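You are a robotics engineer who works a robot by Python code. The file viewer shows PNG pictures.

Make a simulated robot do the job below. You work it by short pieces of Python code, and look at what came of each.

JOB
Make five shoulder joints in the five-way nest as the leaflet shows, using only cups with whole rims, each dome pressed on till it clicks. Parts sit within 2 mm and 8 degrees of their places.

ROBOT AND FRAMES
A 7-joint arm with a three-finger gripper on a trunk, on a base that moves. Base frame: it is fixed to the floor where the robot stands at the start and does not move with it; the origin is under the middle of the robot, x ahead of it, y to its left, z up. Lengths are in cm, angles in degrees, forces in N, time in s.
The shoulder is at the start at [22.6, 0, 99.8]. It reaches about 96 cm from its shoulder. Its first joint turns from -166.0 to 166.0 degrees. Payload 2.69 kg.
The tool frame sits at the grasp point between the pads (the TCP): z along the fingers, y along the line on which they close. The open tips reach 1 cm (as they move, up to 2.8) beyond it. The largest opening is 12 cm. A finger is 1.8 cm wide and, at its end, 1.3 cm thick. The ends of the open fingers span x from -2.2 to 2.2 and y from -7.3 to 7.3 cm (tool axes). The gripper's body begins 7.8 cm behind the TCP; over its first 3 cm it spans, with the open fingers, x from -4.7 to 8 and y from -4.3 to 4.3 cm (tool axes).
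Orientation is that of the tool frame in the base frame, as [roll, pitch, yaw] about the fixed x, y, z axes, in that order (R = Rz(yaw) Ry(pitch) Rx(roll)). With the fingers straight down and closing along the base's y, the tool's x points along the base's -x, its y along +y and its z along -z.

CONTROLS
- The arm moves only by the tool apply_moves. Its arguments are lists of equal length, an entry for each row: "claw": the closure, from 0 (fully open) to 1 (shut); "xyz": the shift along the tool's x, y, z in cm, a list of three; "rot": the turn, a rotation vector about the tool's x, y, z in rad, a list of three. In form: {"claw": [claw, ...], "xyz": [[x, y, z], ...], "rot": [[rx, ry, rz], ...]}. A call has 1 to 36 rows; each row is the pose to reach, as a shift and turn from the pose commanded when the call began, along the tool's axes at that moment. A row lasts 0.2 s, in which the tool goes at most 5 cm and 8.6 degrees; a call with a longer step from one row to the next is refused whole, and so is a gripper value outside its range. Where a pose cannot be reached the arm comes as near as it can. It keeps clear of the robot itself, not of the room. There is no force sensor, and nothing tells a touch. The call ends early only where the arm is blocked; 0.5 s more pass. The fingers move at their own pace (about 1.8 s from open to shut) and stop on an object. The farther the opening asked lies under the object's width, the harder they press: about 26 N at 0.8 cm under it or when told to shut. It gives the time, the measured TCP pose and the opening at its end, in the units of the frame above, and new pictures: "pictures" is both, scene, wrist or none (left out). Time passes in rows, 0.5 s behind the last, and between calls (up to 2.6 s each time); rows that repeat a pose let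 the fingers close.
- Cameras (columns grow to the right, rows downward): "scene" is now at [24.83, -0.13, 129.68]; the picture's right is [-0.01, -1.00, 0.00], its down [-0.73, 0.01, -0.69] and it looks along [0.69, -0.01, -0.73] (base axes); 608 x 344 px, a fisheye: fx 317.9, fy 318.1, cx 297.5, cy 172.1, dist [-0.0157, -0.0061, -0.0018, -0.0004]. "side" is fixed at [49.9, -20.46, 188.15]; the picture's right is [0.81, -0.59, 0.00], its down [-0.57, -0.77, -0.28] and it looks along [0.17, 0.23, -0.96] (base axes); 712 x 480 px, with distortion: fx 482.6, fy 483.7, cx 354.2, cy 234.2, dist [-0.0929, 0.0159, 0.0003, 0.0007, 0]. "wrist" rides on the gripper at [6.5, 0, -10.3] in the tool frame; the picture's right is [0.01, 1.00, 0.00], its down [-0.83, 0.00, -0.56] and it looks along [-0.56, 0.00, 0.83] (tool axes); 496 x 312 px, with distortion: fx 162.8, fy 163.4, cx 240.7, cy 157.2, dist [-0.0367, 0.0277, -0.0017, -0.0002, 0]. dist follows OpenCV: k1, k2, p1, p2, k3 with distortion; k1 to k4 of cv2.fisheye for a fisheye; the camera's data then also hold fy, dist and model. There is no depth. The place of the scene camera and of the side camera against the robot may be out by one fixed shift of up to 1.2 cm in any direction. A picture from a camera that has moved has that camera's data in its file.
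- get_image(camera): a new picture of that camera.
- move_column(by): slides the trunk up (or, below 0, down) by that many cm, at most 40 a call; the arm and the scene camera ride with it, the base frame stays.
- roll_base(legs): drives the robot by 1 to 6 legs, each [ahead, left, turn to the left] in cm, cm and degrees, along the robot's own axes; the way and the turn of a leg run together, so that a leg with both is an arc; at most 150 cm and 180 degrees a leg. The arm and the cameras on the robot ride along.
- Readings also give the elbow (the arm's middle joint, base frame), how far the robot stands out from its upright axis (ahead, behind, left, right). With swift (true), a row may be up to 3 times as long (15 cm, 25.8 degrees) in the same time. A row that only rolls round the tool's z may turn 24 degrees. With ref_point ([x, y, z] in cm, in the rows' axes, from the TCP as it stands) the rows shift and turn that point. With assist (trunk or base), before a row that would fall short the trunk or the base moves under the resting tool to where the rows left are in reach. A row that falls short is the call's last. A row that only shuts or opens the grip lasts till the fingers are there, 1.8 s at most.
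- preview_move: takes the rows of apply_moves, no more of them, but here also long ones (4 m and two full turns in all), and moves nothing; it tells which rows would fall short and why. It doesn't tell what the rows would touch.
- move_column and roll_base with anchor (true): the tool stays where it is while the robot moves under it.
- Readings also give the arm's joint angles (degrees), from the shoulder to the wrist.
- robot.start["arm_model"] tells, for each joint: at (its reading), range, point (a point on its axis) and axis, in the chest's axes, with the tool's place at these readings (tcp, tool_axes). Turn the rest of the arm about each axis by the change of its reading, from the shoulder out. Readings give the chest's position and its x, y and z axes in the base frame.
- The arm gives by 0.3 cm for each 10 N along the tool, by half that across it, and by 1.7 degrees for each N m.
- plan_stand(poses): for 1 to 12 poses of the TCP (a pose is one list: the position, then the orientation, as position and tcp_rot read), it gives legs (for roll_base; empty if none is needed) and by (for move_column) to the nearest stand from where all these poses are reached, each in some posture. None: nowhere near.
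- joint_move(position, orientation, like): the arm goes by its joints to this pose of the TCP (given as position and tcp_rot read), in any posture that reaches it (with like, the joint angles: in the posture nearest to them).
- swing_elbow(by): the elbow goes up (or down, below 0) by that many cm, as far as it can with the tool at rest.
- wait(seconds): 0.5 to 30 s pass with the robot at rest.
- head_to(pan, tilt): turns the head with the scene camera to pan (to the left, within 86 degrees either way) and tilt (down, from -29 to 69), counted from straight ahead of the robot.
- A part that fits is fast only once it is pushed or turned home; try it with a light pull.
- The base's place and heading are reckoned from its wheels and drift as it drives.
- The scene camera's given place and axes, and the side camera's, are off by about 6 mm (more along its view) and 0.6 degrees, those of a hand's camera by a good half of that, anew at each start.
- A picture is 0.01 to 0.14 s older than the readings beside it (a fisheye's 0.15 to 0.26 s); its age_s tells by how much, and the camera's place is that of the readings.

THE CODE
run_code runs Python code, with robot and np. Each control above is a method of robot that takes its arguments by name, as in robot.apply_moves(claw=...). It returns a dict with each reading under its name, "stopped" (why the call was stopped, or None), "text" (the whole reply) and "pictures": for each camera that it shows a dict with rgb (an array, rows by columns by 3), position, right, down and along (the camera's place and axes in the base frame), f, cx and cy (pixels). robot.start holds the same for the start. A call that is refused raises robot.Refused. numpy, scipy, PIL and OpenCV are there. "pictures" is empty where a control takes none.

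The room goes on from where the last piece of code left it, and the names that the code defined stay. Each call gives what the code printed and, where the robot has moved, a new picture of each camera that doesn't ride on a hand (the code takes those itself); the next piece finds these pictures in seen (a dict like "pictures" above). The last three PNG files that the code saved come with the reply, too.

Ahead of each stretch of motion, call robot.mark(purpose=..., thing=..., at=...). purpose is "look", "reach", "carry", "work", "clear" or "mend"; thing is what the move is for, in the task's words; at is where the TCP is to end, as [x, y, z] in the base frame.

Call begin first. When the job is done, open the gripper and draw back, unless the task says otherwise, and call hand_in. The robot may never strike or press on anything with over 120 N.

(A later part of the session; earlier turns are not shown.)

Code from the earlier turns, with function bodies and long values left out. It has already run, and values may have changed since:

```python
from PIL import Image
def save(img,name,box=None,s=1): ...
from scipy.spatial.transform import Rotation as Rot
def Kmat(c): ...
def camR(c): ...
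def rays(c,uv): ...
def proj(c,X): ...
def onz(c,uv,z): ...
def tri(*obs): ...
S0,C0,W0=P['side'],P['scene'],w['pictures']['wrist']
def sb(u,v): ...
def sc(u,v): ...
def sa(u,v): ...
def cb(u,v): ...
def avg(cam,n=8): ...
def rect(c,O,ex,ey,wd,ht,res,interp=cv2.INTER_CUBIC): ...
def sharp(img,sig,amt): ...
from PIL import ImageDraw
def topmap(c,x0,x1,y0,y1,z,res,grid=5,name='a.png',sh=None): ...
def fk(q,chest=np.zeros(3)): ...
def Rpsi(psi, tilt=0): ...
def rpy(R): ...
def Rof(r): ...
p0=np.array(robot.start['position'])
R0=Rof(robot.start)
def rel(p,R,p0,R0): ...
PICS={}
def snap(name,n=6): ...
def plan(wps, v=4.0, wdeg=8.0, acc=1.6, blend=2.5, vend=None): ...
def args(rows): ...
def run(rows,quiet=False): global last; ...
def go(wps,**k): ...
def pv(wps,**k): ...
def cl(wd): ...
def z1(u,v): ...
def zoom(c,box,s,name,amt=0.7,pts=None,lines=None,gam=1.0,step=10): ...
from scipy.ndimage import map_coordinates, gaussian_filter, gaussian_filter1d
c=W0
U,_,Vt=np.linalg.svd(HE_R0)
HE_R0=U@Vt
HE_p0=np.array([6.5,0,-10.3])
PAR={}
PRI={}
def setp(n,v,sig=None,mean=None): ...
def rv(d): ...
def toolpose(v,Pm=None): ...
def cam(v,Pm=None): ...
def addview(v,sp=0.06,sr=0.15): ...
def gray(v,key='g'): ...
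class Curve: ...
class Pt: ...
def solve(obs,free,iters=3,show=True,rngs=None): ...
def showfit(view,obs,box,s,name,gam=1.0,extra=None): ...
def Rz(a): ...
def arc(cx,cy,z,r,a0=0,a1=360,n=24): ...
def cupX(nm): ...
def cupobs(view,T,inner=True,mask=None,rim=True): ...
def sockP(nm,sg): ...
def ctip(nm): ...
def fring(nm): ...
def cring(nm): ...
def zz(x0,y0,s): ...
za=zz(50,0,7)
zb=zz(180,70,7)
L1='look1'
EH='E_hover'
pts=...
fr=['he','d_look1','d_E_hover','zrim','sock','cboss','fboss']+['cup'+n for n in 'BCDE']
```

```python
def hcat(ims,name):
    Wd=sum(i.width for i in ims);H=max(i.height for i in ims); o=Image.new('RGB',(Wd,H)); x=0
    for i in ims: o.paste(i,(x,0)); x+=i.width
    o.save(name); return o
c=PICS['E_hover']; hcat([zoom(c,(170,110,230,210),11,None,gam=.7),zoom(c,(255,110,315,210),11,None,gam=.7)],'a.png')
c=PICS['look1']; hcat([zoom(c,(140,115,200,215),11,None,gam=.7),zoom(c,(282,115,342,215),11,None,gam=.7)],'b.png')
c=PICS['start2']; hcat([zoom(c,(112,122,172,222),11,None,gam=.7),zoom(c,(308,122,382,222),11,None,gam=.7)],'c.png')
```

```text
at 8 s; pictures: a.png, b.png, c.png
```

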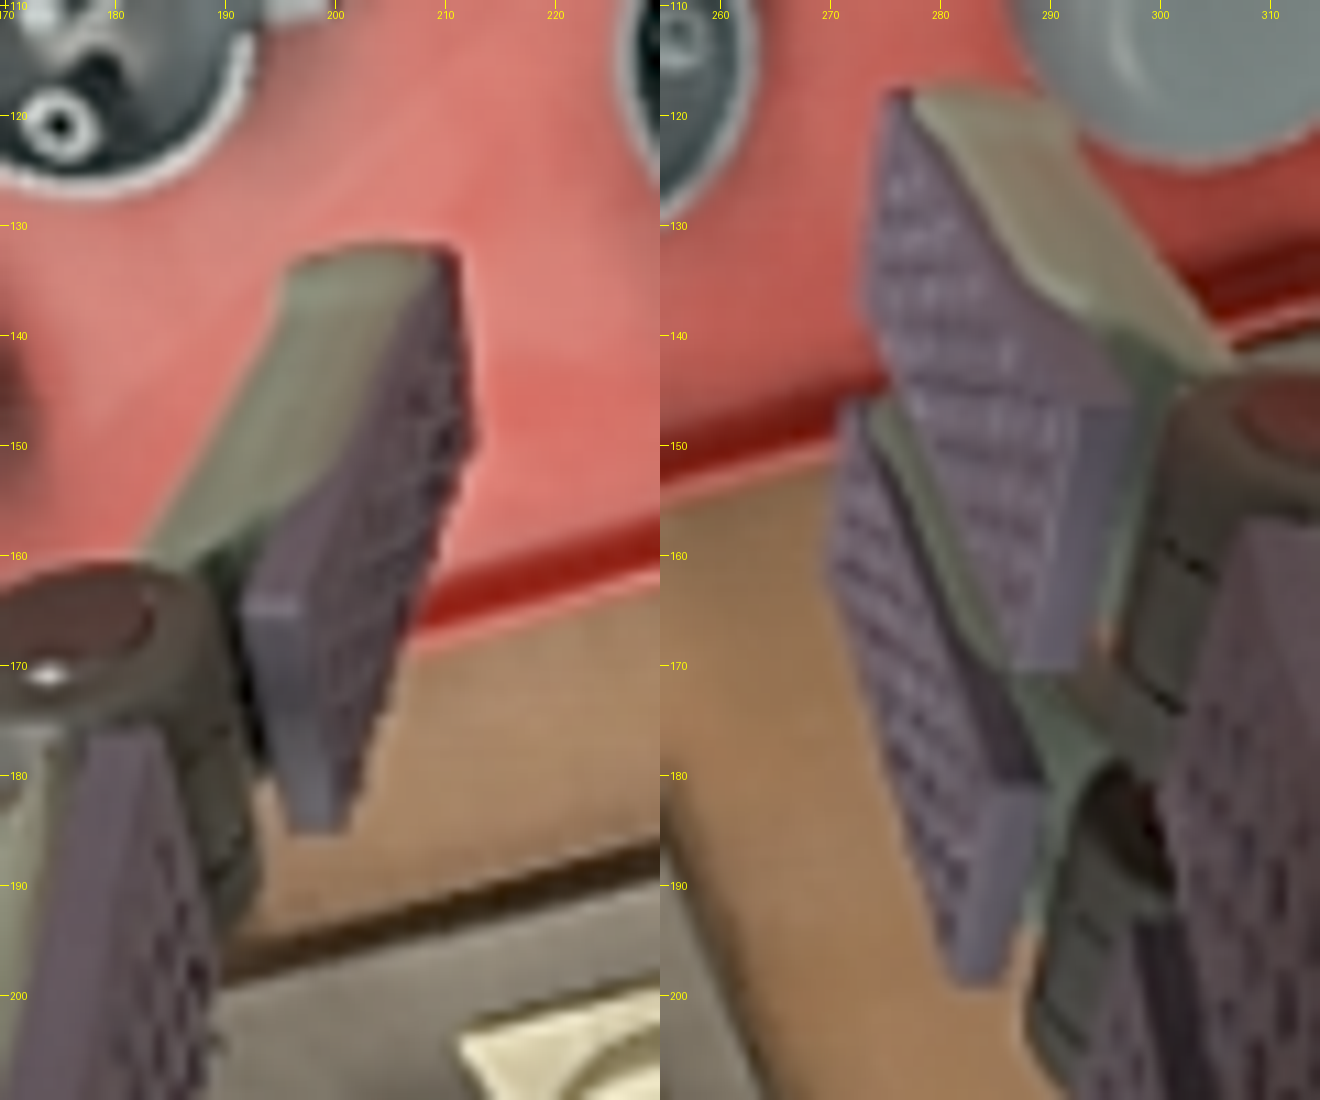

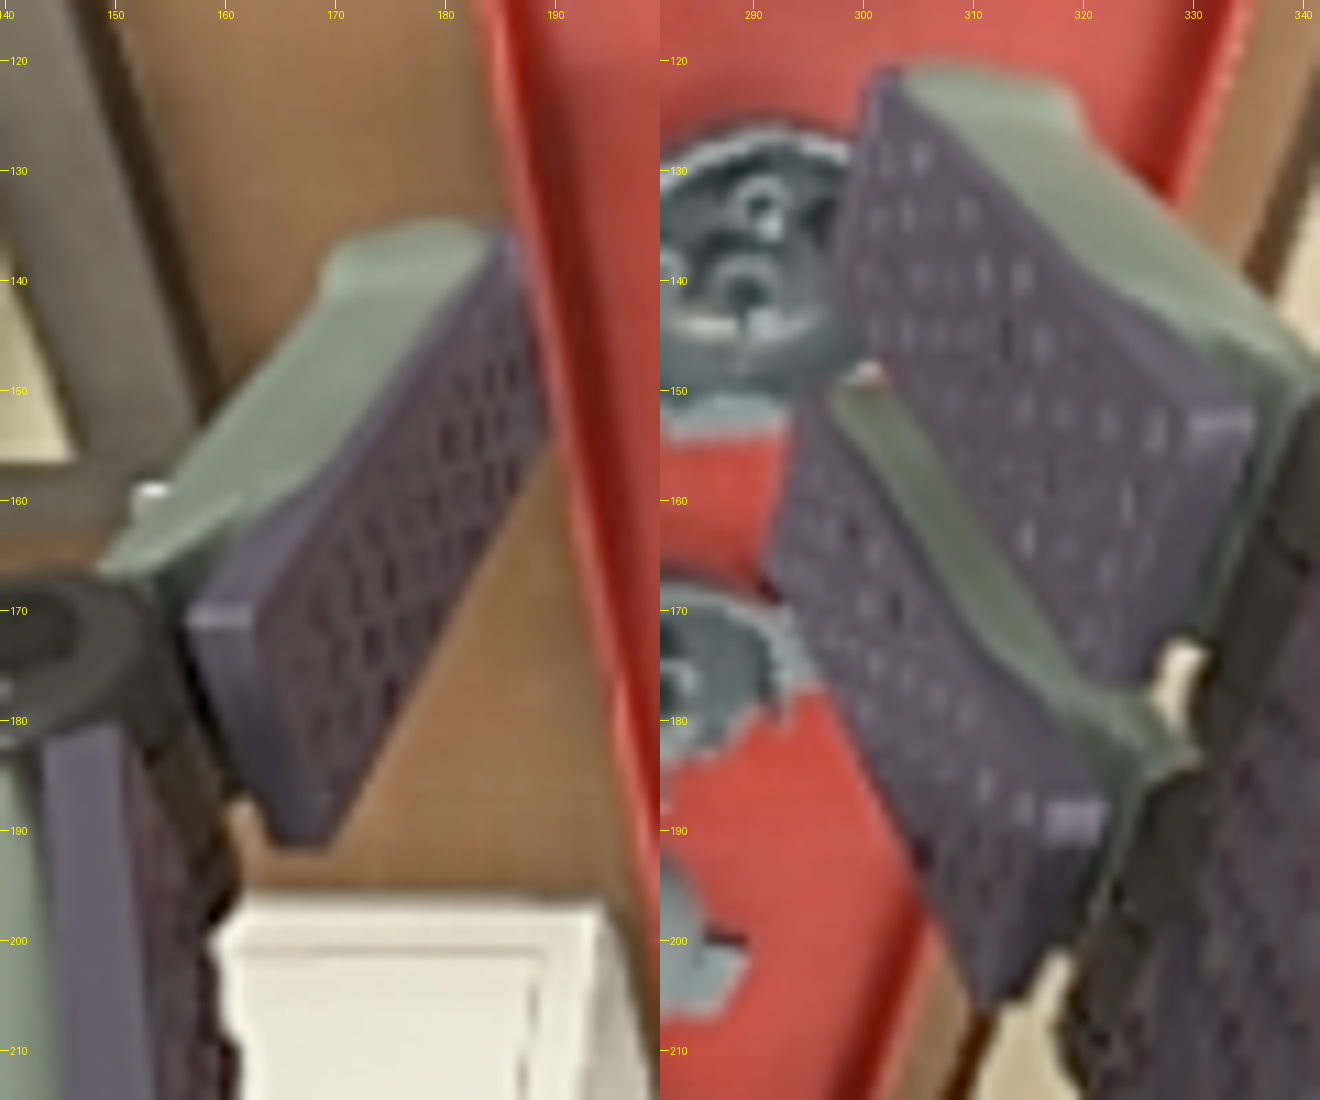

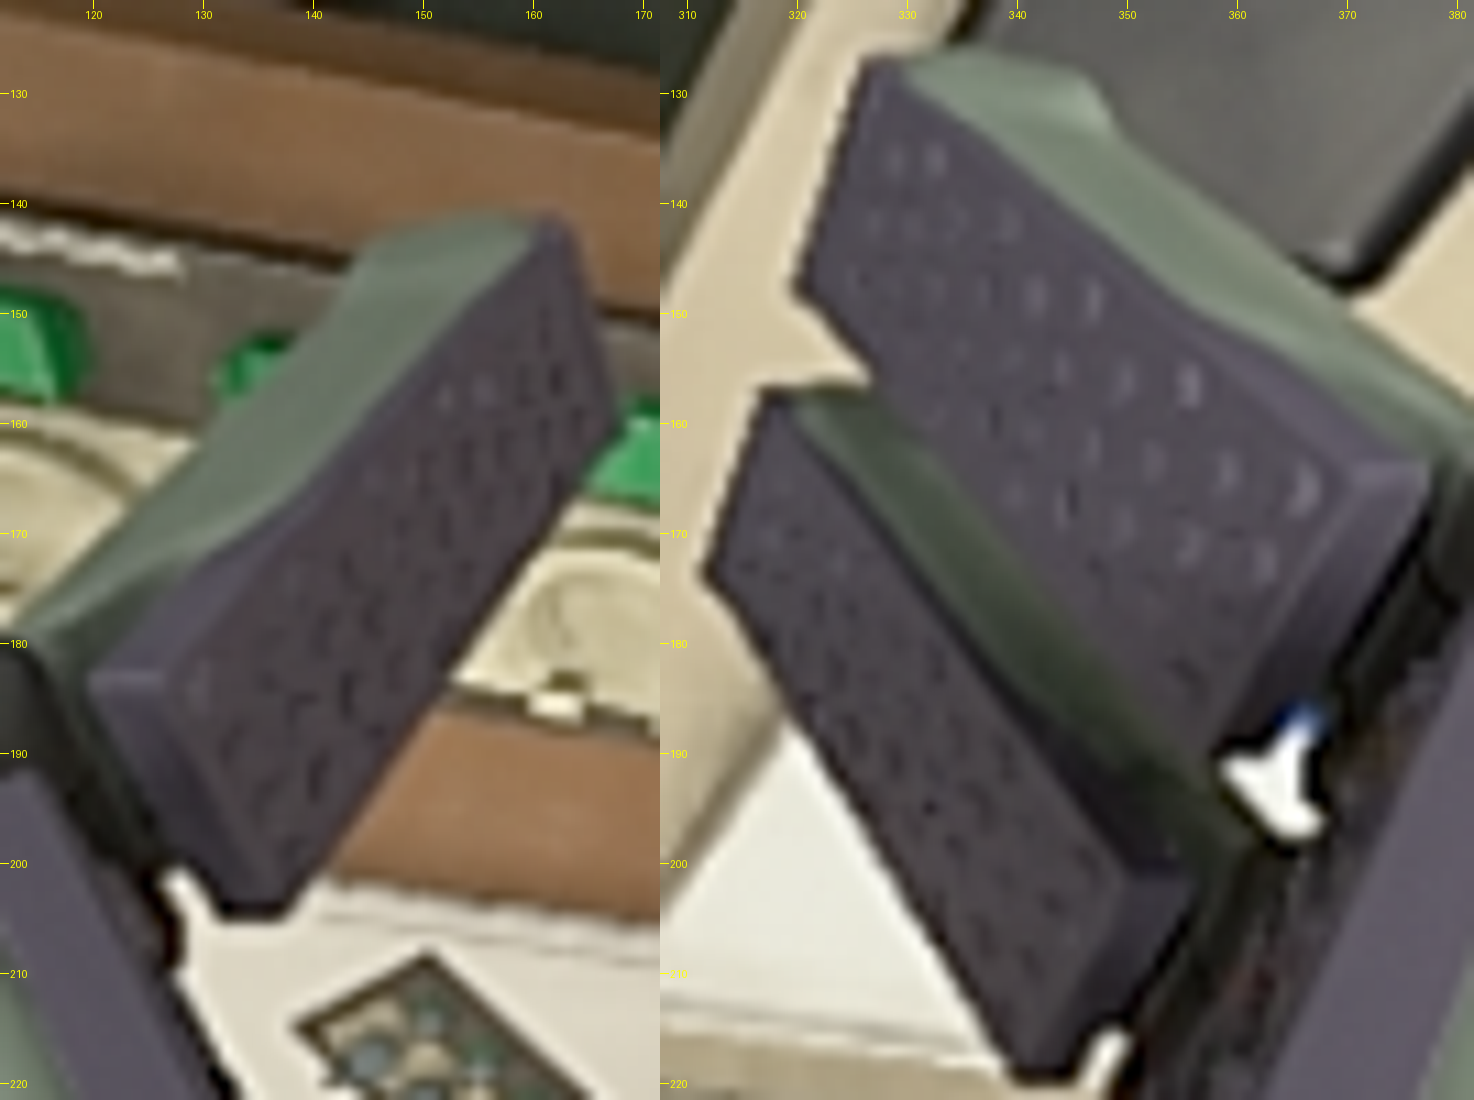

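```python
addview('start2')
setp('pad',[0.9,1.3,3.8,0.0],[.08,.03,.5,.04])
setp('zt_start2',[1.0],.08); setp('zt_look1',[1.9],1); setp('zt_E_hover',[2.6],1)
def padP(v,f,near,tip):
    def fn(Pm):
        hw,xo,Lp,dy=Pm['pad']; p,R=toolpose(v,Pm); wd=PICS[v]['width']/2+dy
        return (p+R@np.array([{0:0,1:xo,2:-xo}[f]+(hw if near else -hw),-wd if f==0 else wd,Pm['zt_'+v][0]-(0 if tip else Lp)]))[None]
    return fn
def padobs(v,o0,o1,D):
    O=[]
    for f,L in D.items():
        z=zz(*o0,11) if f==0 else zz(*o1,11)
        for (near,tip),q in zip([(1,1),(0,1),(1,0),(0,0)],L):
            if q: O.append(Pt(v,padP(v,f,near,tip),z(q[0]-(0 if f==0 else 660),q[1]),.5))
    return O
PADS=padobs('E_hover',(170,110),(255,110),{0:[(460,248),(477,455),(300,600),(345,835)],1:[(888,88),(858,315),(1078,403),(1035,672)],2:[(843,400),(824,572),(1000,783),(957,990)]})
PADS+=padobs('look1',(140,115),(282,115),{0:[(518,228),(555,445),(252,612),(325,853)],1:[(870,65),(828,295),(1192,420),None],2:[(795,392),(765,572),(1050,812),(980,1010)]})
PADS+=padobs('start2',(112,122),(308,122),{0:[(568,213),(622,428),(165,680),(285,918)],1:[(863,55),(793,295),(1355,468),None],2:[(758,386),(698,578),(1125,878),(1012,1085)]})
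frp=['pad','zt_start2','zt_look1','zt_E_hover']
solve(PADS,['he']+frp)
CUPO=[]
for n in 'BCDE':
    CUPO+=cupobs('look1',cupX('cup'+n),mask=(lambda uv:uv[:,0]<293) if n=='D' else None)+cupobs('E_hover',cupX('cup'+n))
solve(PADS+pts,fr+frp,show=False)
solve(PADS+pts+CUPO,fr+frp+['rim'])
showfit('E_hover',CUPO+PADS,(50,10,300,170),6,'a.png');showfit('look1',CUPO+PADS,(195,60,335,200),8,'b.png')
```

```text
rms 1.18 n 81
   he [0.049, -0.296, 0.155, -0.372, 1.388, -0.442] +- [0.04, 0.05, 0.1, 0.15, 0.18, 0.14]
   pad [0.873, 1.291, 4.778, 0.106] +- [0.01, 0.01, 0.04, 0.02]
   zt_start2 [0.988] +- [0.08]
   zt_look1 [2.066] +- [0.08]
   zt_E_hover [2.73] +- [0.08]
rms 0.62 n 772
   he [0.083, -0.212, 0.198, -0.083, 1.135, -0.253] +- [0.04, 0.03, 0.09, 0.11, 0.13, 0.11]
   d_look1 [-0.003, 0.029, -0.04, -0.181, -0.079, -0.032] +- [0.06, 0.05, 0.05, 0.13, 0.13, 0.11]
   d_E_hover [0.006, -0.023, 0.043, -0.006, 0.066, 0.054] +- [0.06, 0.05, 0.05, 0.12, 0.12, 0.11]
   zrim [81.861] +- [0.13]
   sock [-0.304, 1.205, 0.01, 0.24] +- [0.01, 0.01, 0.01, 0.0]
   cboss [0.182, -0.32, 0.353, 0.482] +- [0.01, 0.02, 0.01, 0.04]
   fboss [-1.07, -0.106, 0.257, 0.2] +- [0.01, 0.02, 0.01, 0.5]
   cupB [68.748, 37.126, -122.981] +- [0.06, 0.07, 0.36]
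   cupC [73.197, 30.692, -21.665] +- [0.05, 0.05, 0.43]
   cupD [74.434, 35.647, -8.073] +- [0.05, 0.06, 0.41]
   cupE [79.145, 26.293, -121.613] +- [0.05, 0.05, 0.46]
   pad [0.876, 1.29, 4.754, 0.102] +- [0.01, 0.01, 0.03, 0.02]
   zt_start2 [0.983] +- [0.08]
   zt_look1 [2.052] +- [0.08]
   zt_E_hover [2.715] +- [0.08]
   rim [1.899] +- [0.01]
at 8 s; pictures: a.png, b.png
```

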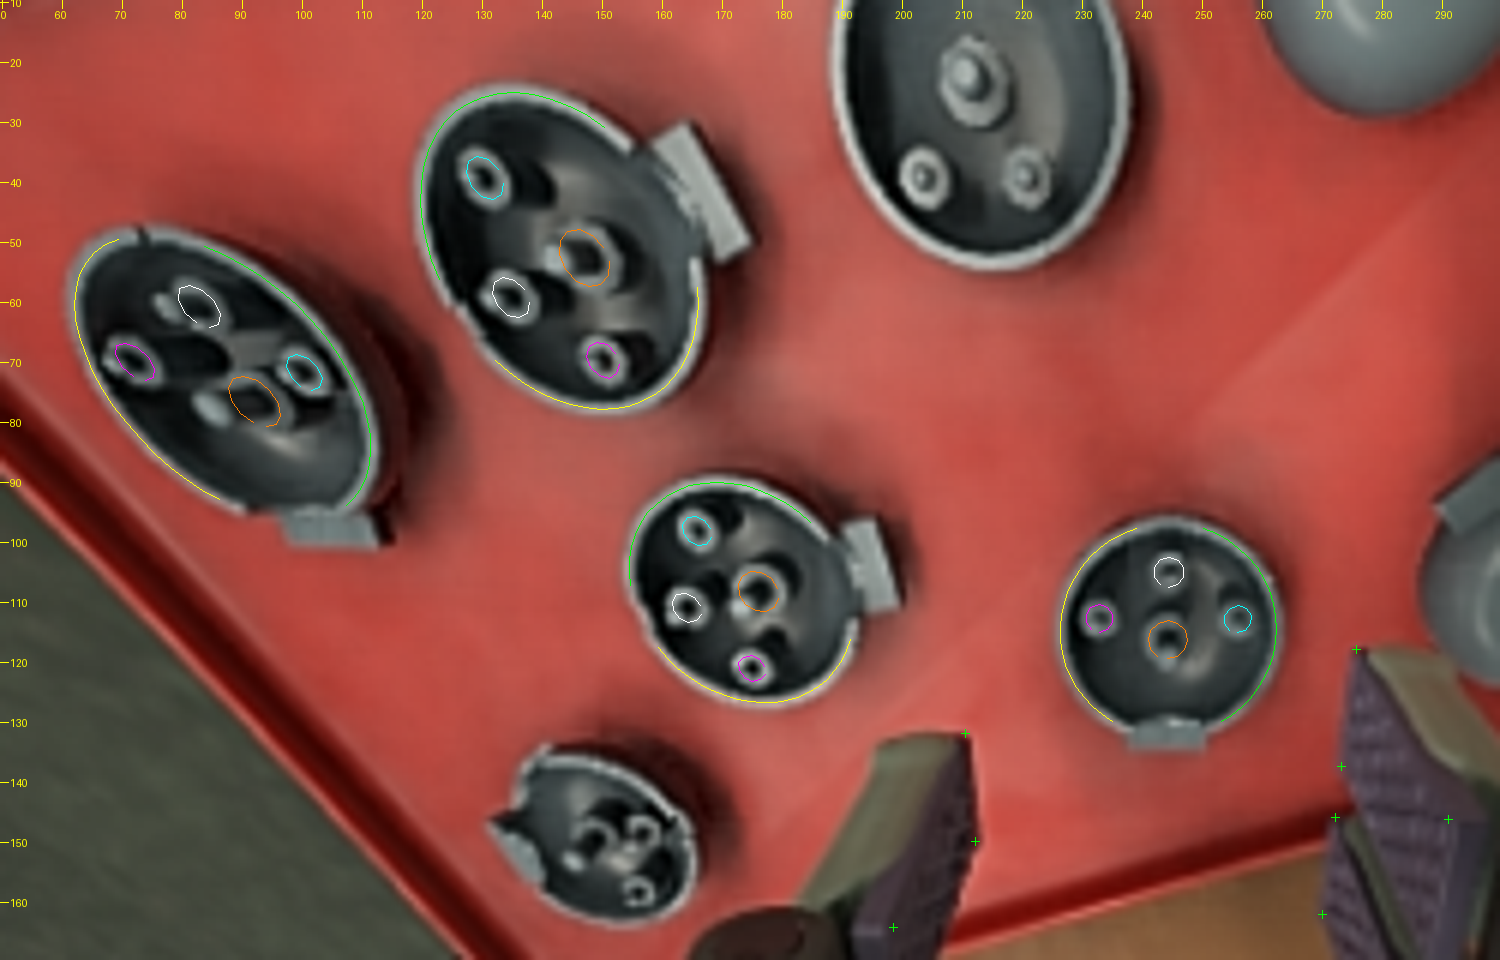

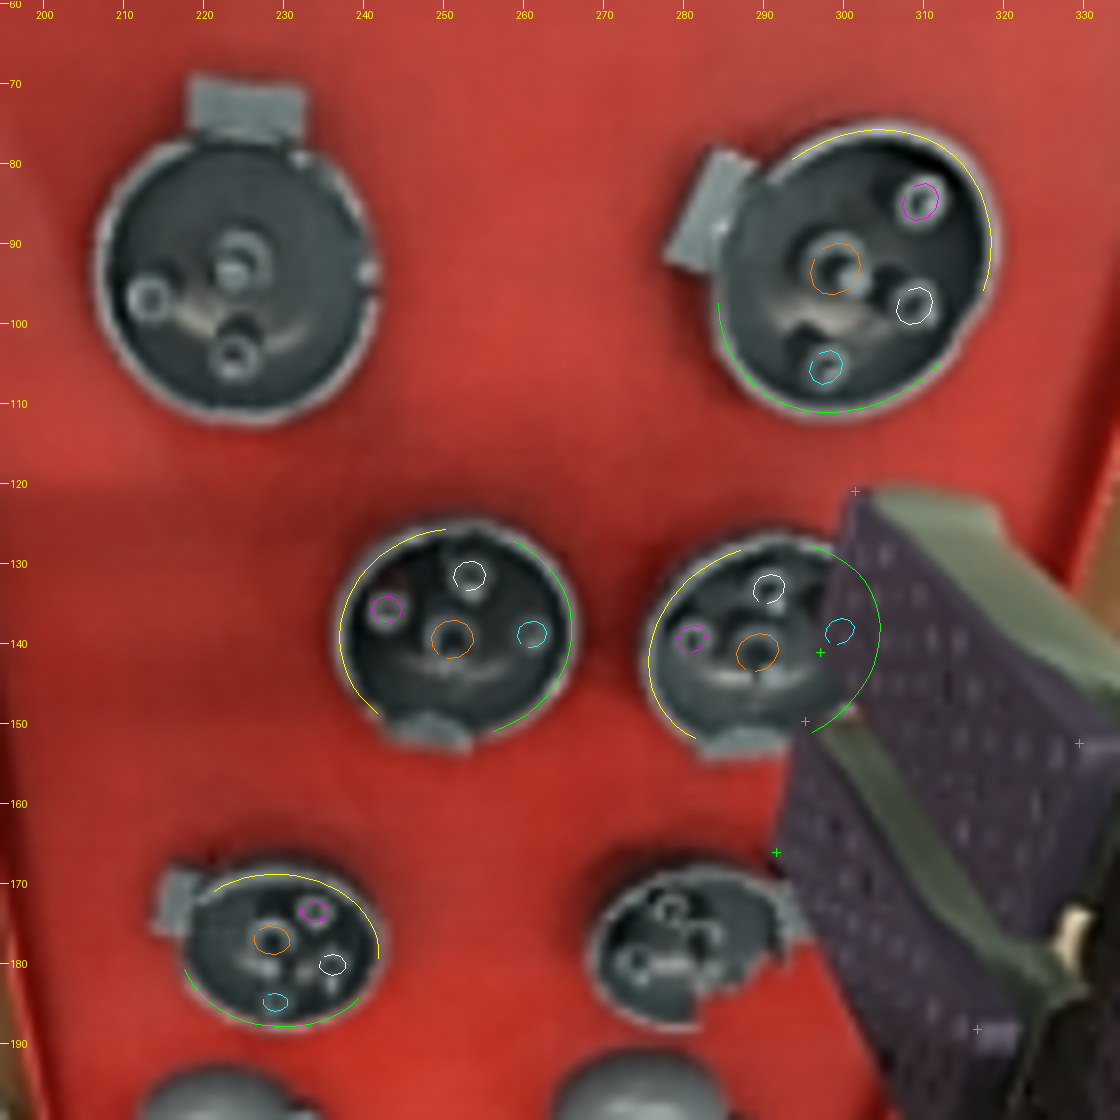

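```python
setp('intr',np.zeros(3),[0.7,1.0,1.0]); PRI['pad']=(PRI['pad'][0],np.array([.08,.03,.8,.1]))
solve(PADS+pts+CUPO,fr+frp+['rim','intr'])
E=PAR['cupE']
robot.mark(purpose='reach',thing='cup with a whole rim',at=[float(E[0]),float(E[1]),83.8])
go([([E[0],E[1],85.4],Rpsi(E[2]),cl(5.2))],v=2.5,acc=1.0)
c=snap('E_low',12); addview('E_low'); save(c['rgb'],'a.png',None,3)
```

```text
rms 0.61 n 773
   he [0.151, -0.239, 0.12, -0.031, 1.226, -0.208] +- [0.05, 0.03, 0.1, 0.11, 0.17, 0.12]
   d_look1 [-0.002, 0.038, -0.027, -0.162, -0.031, -0.064] +- [0.06, 0.05, 0.05, 0.13, 0.13, 0.12]
   d_E_hover [0.004, -0.032, 0.03, -0.055, 0.047, 0.095] +- [0.06, 0.05, 0.05, 0.13, 0.13, 0.11]
   zrim [81.862] +- [0.13]
   sock [-0.307, 1.215, 0.009, 0.242] +- [0.01, 0.01, 0.01, 0.0]
   cboss [0.182, -0.313, 0.356, 0.485] +- [0.01, 0.02, 0.01, 0.04]
   fboss [-1.08, -0.103, 0.26, 0.2] +- [0.01, 0.02, 0.01, 0.5]
   cupB [68.703, 37.237, -123.048] +- [0.06, 0.07, 0.36]
   cupC [73.191, 30.747, -21.641] +- [0.05, 0.05, 0.43]
   cupD [74.437, 35.748, -7.975] +- [0.05, 0.06, 0.41]
   cupE [79.191, 26.31, -121.601] +- [0.06, 0.05, 0.46]
   pad [0.887, 1.305, 4.801, 0.171] +- [0.01, 0.01, 0.04, 0.03]
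   zt_start2 [0.988] +- [0.08]
   zt_look1 [2.081] +- [0.08]
   zt_E_hover [2.748] +- [0.08]
   rim [1.915] +- [0.01]
   intr [-0.439, -0.629, -0.432] +- [0.41, 0.36, 0.61]
t 9.4 n 4 cmd [79.19 26.31 85.4 ] err [-0.07  0.03 -0.01] rerr [-0.03  0.14 -0.2 ] w 5.2 
  q [23.6, 106.0, -89.8, 100.1, -74.1, 87.5, 17.6] elbow [67.09, -7.65, 109.36] chest [24.18, 3.06, 99.72]
at 9 s; pictures: scene, side, a.png
```

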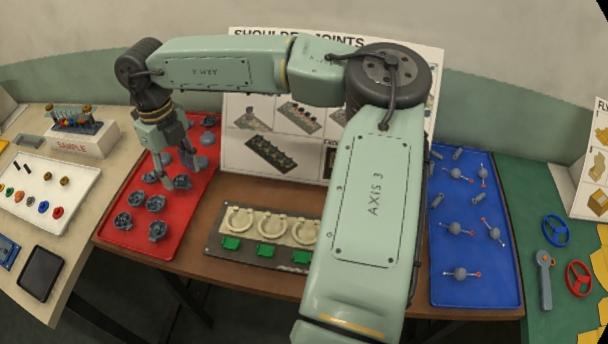

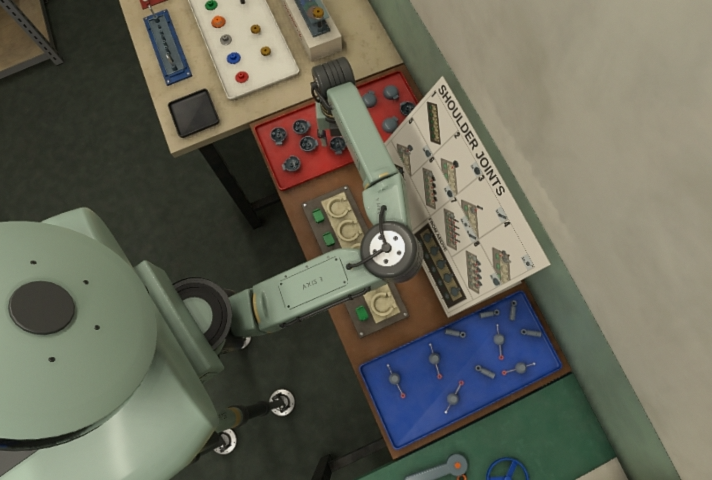

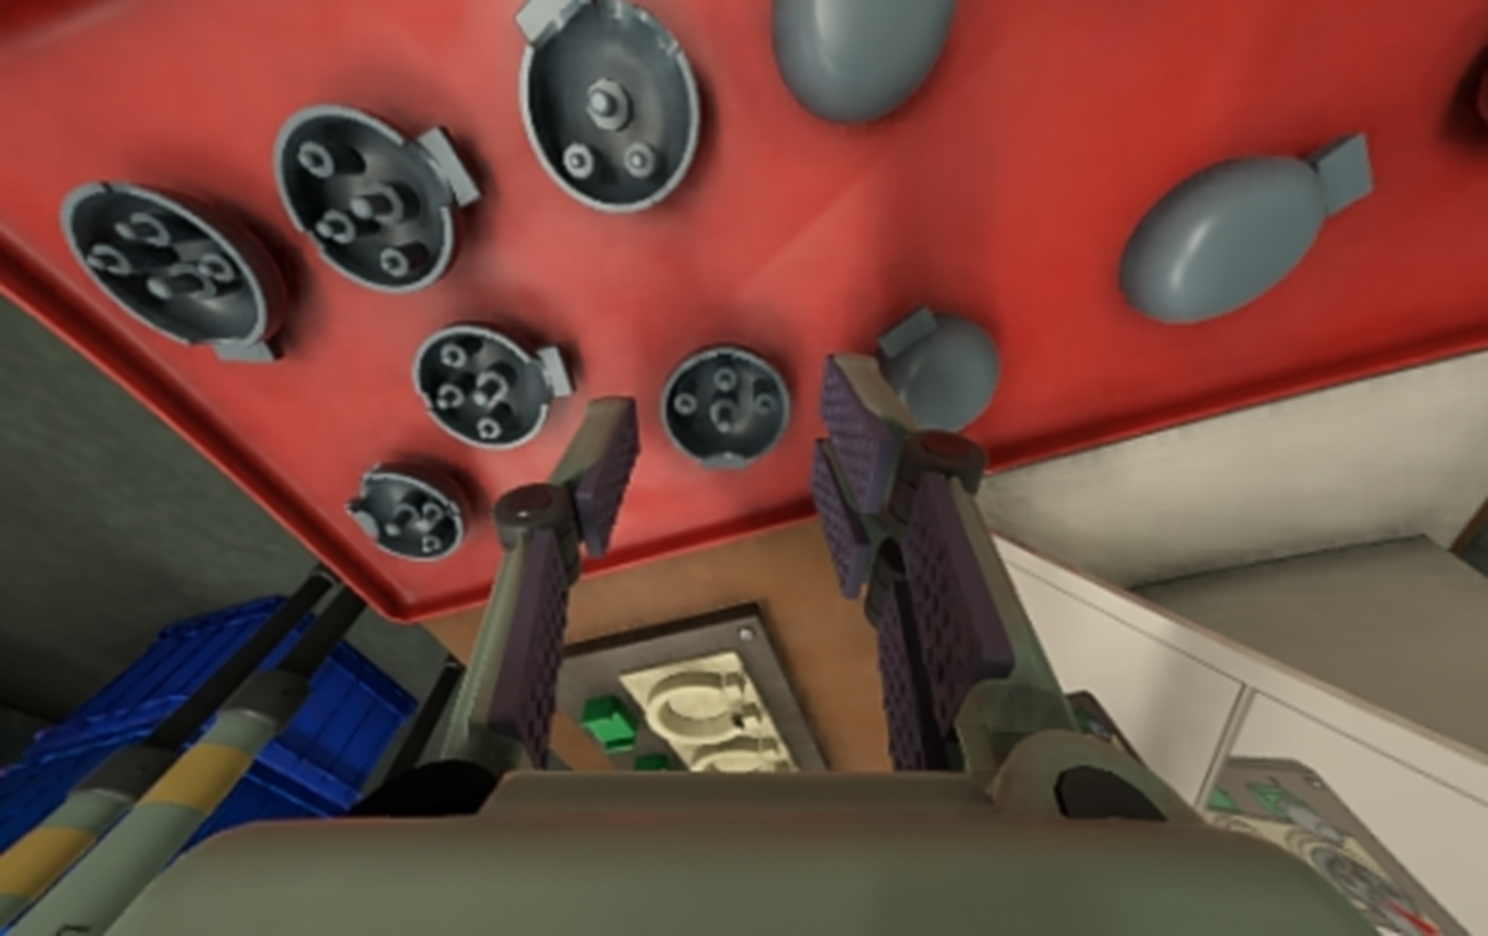

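```python
for n in 'BCDE': CUPO+=cupobs('E_low',cupX('cup'+n))
fr+=['d_E_low']
solve(PADS+pts+CUPO,fr+frp+['rim','intr'])
zoom(PICS['look1'],(0,60,165,170),9,'a.png',gam=1.1)
hcat([zoom(PICS['E_hover'],(190,175,275,260),9,None),zoom(PICS['E_low'],(185,175,270,260),9,None)],'b.png')
zoom(PICS['E_low'],(10,20,190,170),8,'c.png',gam=.7)
```

```text
rms 0.61 n 1077
   he [0.176, -0.242, 0.138, -0.032, 1.261, -0.212] +- [0.04, 0.03, 0.1, 0.1, 0.16, 0.11]
   d_look1 [-0.005, 0.055, -0.036, -0.184, -0.004, -0.048] +- [0.06, 0.04, 0.04, 0.13, 0.13, 0.1]
   d_E_hover [-0.01, -0.002, 0.029, -0.026, 0.012, 0.19] +- [0.04, 0.04, 0.04, 0.12, 0.11, 0.09]
   zrim [81.895] +- [0.11]
   sock [-0.309, 1.212, 0.01, 0.246] +- [0.0, 0.01, 0.01, 0.0]
   cboss [0.185, -0.319, 0.353, 0.484] +- [0.01, 0.01, 0.01, 0.04]
   fboss [-1.067, -0.11, 0.267, 0.2] +- [0.01, 0.01, 0.01, 0.5]
   cupB [68.697, 37.236, -122.963] +- [0.06, 0.07, 0.29]
   cupC [73.189, 30.763, -21.315] +- [0.04, 0.04, 0.34]
   cupD [74.417, 35.759, -7.785] +- [0.04, 0.06, 0.32]
   cupE [79.181, 26.335, -121.594] +- [0.04, 0.04, 0.36]
   d_E_low [0.021, -0.04, 0.012, -0.084, 0.039, -0.095] +- [0.04, 0.04, 0.04, 0.11, 0.11, 0.09]
   pad [0.888, 1.306, 4.787, 0.169] +- [0.01, 0.01, 0.04, 0.03]
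   zt_start2 [0.987] +- [0.08]
   zt_look1 [2.077] +- [0.08]
   zt_E_hover [2.743] +- [0.08]
   rim [1.91] +- [0.01]
   intr [-0.356, -0.675, -0.916] +- [0.37, 0.33, 0.55]
at 9 s; pictures: a.png, b.png, c.png
```

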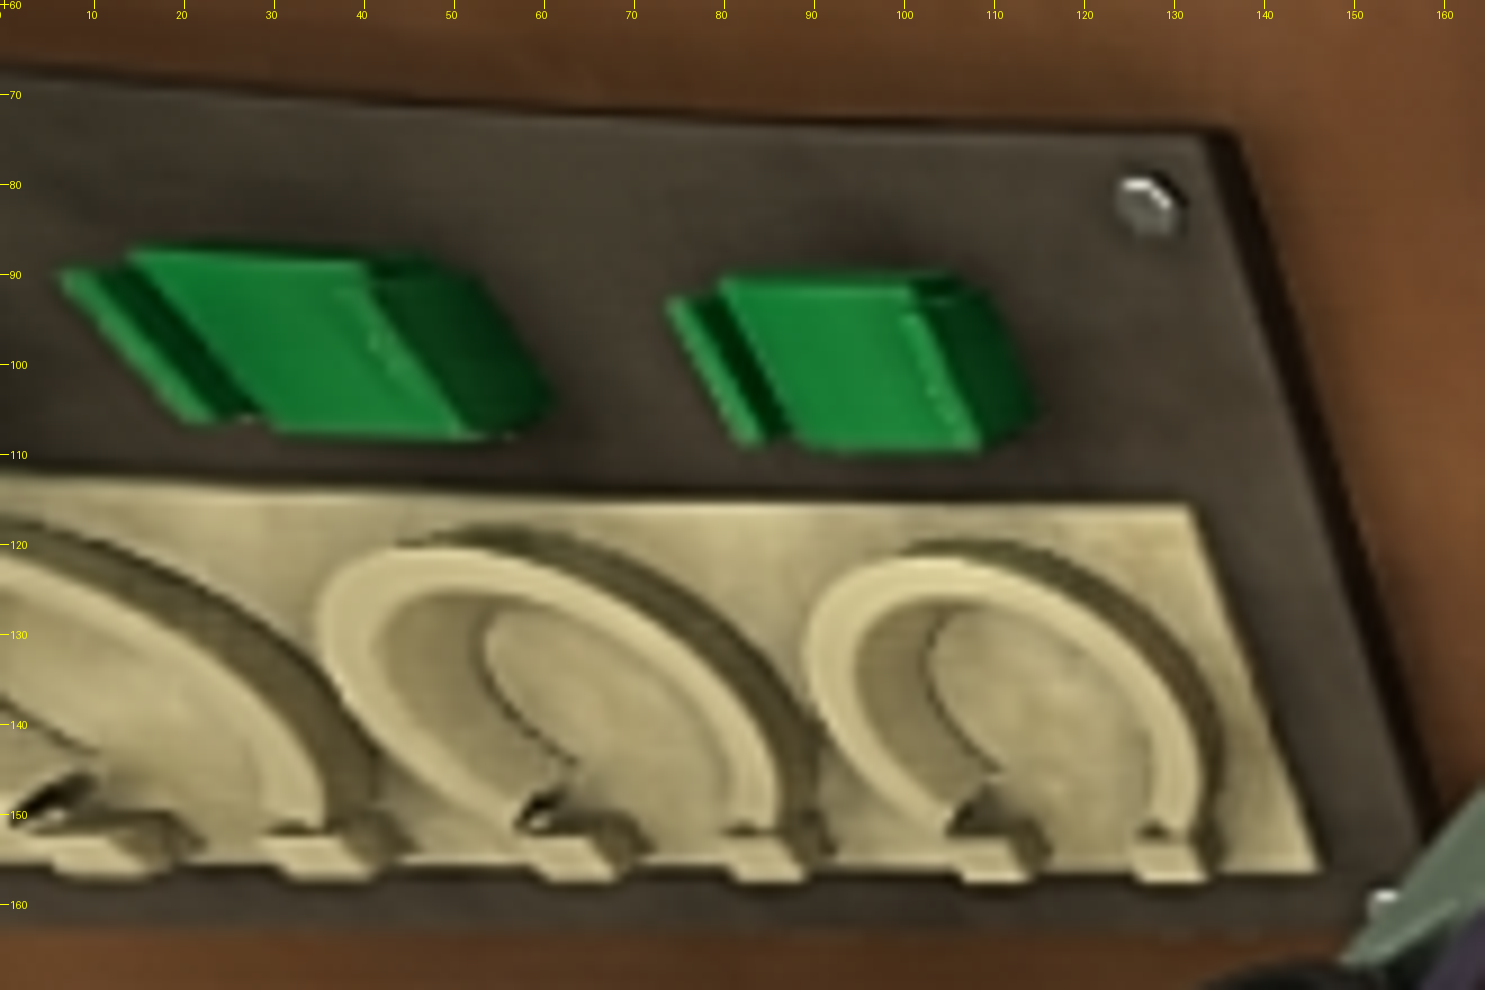

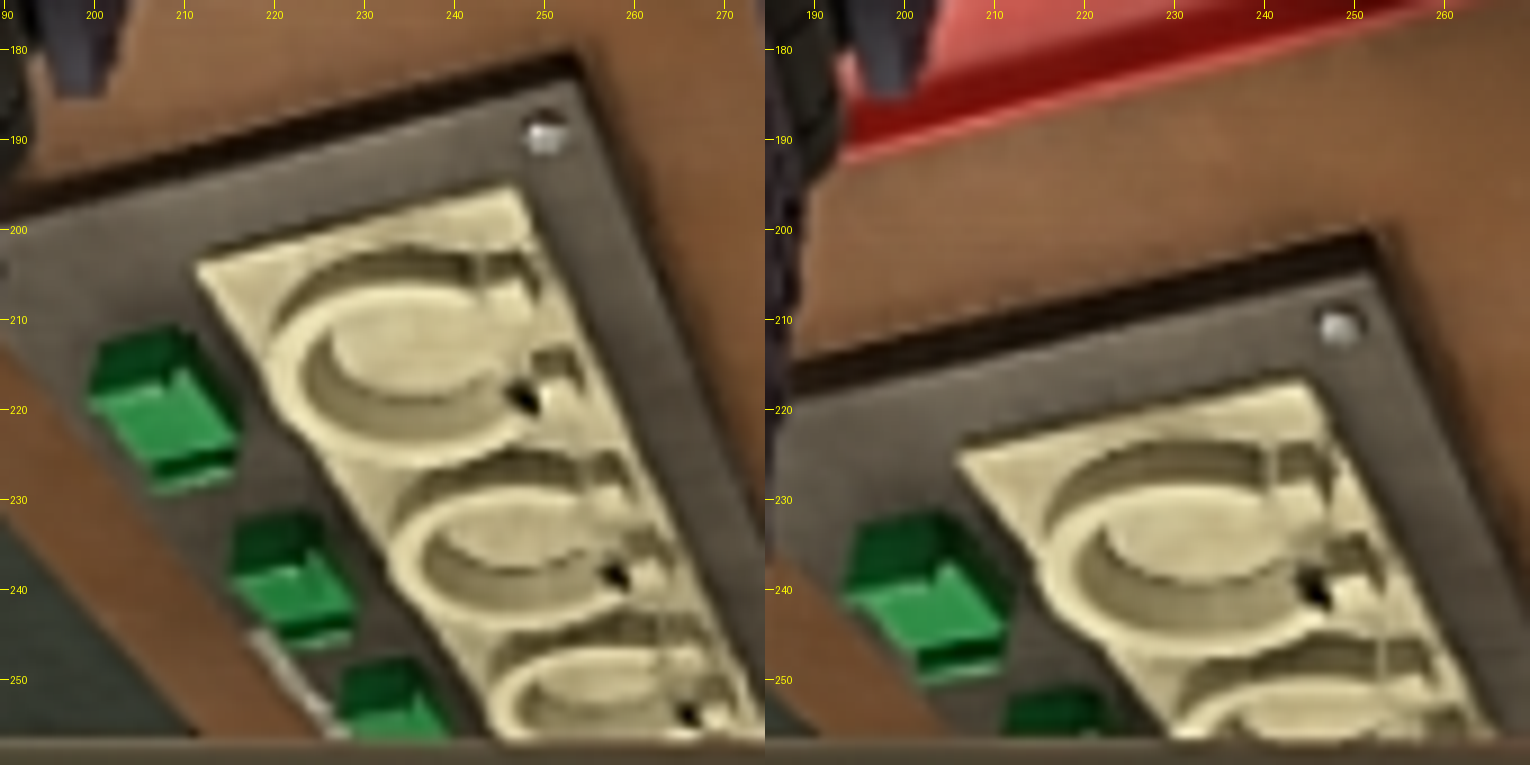

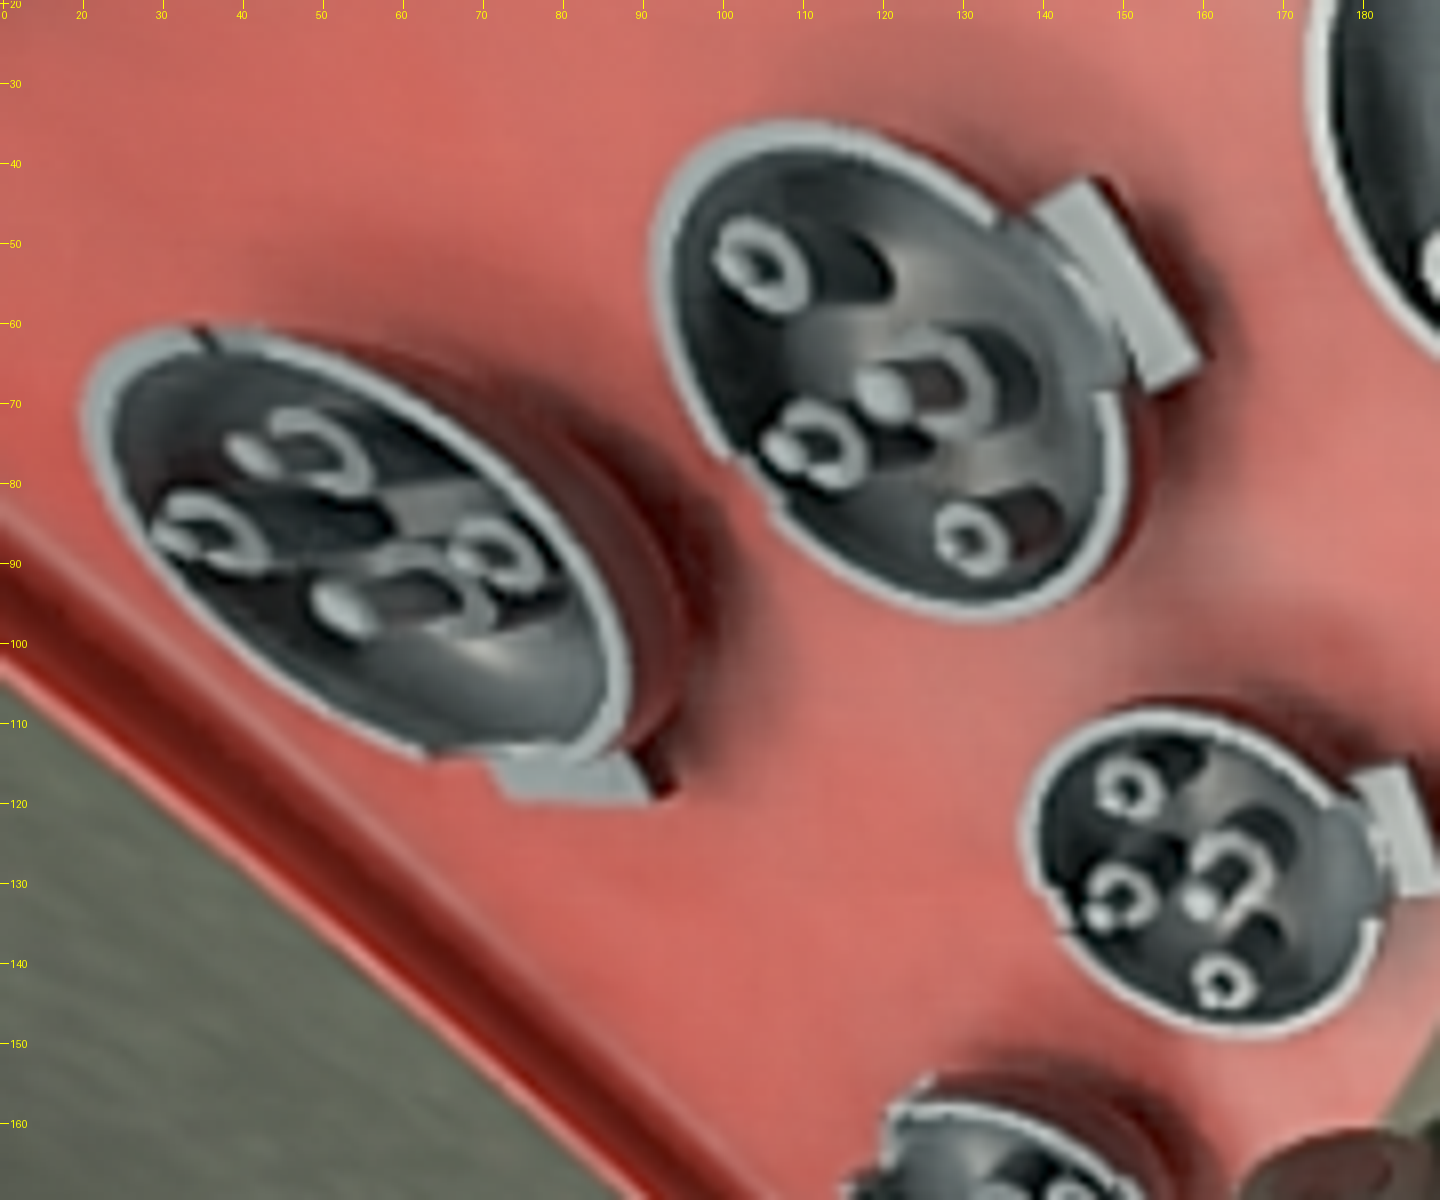

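```python
setp('nest',[69.6,12.9,-12]); setp('pitch',[6.1],.3); setp('ring',[2.6,2.0,81.6],[.5,.5,2]); setp('floor',[1.7,80.7],[.5,2]); setp('cream',[-2.9,3.0,3.0],1)
setp('crad',[-5.7,-4.0,1.5,82.0],[1,1,1,2]); setp('dark',[-7.4,4.2,4.5,80.6,80.0],[1,1,1,2,2])
def nestX(k): return lambda Pm,X:(np.atleast_2d(X)+[0,-k*Pm['pitch'][0],0])@Rz(Pm['nest'][2]).T+np.r_[Pm['nest'][:2],0]
N0=nestX(0)
zl=zz(0,60,9); zh=zz(190,175,9); zw0=zz(185,175,9); zw=lambda x,y:zw0(x-765,y); EL='E_low'
cNL=lambda Pm:N0(Pm,[Pm['cream'][0],Pm['cream'][2],Pm['floor'][1]]); cFL=lambda Pm:N0(Pm,[Pm['cream'][1],Pm['cream'][2],Pm['floor'][1]])
def cr(k,i,sg): return lambda Pm:nestX(k)(Pm,[Pm['crad'][i],sg*Pm['crad'][2],Pm['crad'][3]])
def dk(i,j): return lambda Pm:N0(Pm,[Pm['dark'][i],Pm['dark'][2],Pm['dark'][j]])
NP=[Pt(L1,cNL,zl(1190,506)),Pt(L1,cFL,zl(1323,872)),Pt(EH,cNL,zh(194,263)),Pt(EH,cFL,zh(515,186)),Pt(EL,cNL,zw(955,455)),Pt(EL,cFL,zw(1305,381)),
 Pt(L1,cr(0,0,-1),zl(666,298)),Pt(L1,cr(0,1,-1),zl(738,445)),Pt(L1,cr(0,1,1),zl(982,452)),Pt(L1,cr(1,0,-1),zl(55,272)),Pt(L1,cr(1,1,-1),zl(185,422)),
 Pt(EH,cr(0,0,-1),zh(158,495)),Pt(EH,cr(0,1,-1),zh(233,480)),Pt(EL,cr(0,0,-1),zw(925,688)),Pt(EL,cr(0,1,-1),zw(1003,672)),
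 Pt(L1,dk(0,3),zl(1200,133)),Pt(L1,dk(0,4),zl(1237,128)),Pt(EH,dk(1,3),zh(580,80)),Pt(EH,dk(1,4),zh(577,52)),Pt(EL,dk(1,3),zw(1375,270)),Pt(EL,dk(1,4),zw(1372,228))]
frn=['nest','pitch','cream','crad','dark','floor']
solve(NP,frn)
def ringobs(view,k,outer=None,inner=None,floor=None,foot=None,rng=2.0,mask=None):
    T=nestX(k);O=[]
    cen=lambda Pm:T(Pm,[0,0,Pm['ring'][2]]); cenf=lambda Pm:T(Pm,[0,0,Pm['floor'][1]])
    if outer: O.append(Curve(view,lambda Pm:T(Pm,arc(0,0,Pm['ring'][2],Pm['ring'][0],*outer,20)),'edge-','y',rng,thr=4,ref=cen,mask=mask))
    if inner: O.append(Curve(view,lambda Pm:T(Pm,arc(0,0,Pm['ring'][2],Pm['ring'][1],*inner,20)),'edge+','y',rng,thr=4,ref=cen,mask=mask))
    if floor: O.append(Curve(view,lambda Pm:T(Pm,arc(0,0,Pm['floor'][1],Pm['floor'][0],*floor,14)),'edge-','y',rng,thr=4,ref=cenf,mask=mask))
    if foot: O.append(Curve(view,lambda Pm:T(Pm,arc(0,0,Pm['floor'][1],Pm['ring'][0],*foot,14)),'edge+','y',rng,thr=4,ref=cenf,mask=mask))
    return O
PAR['ring'][2]=PAR['floor'][1]+0.8
RO=[]
for k in(0,1):
    RO+=ringobs(L1,k,(45,300),(180,300),(215,300),(60,160))+ringobs(EH,k,(55,310),(190,310),(215,300),(60,150))
RO+=ringobs(EL,0,(55,310),(190,310),(215,300),(60,150))
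showfit(L1,RO+NP,(0,60,165,170),8,'a.png'); hcat([showfit(EH,RO+NP,(190,175,275,260),9,None),showfit(EL,RO+NP,(185,175,270,260),9,None)],'b.png')
```

```text
rms 0.79 n 57
   nest [69.466, 12.557, -11.705] +- [0.4, 0.1, 0.32]
   pitch [6.487] +- [0.06]
   cream [-2.969, 3.051, 3.344] +- [0.41, 0.41, 0.09]
   crad [-5.8, -4.11, 1.503, 82.148] +- [0.41, 0.41, 0.04, 0.06]
   dark [-7.581, 4.612, 4.672, 80.46, 79.65] +- [0.41, 0.41, 0.17, 0.21, 0.22]
   floor [1.7, 81.142] +- [0.5, 0.07]
at 9 s; pictures: a.png, b.png
```

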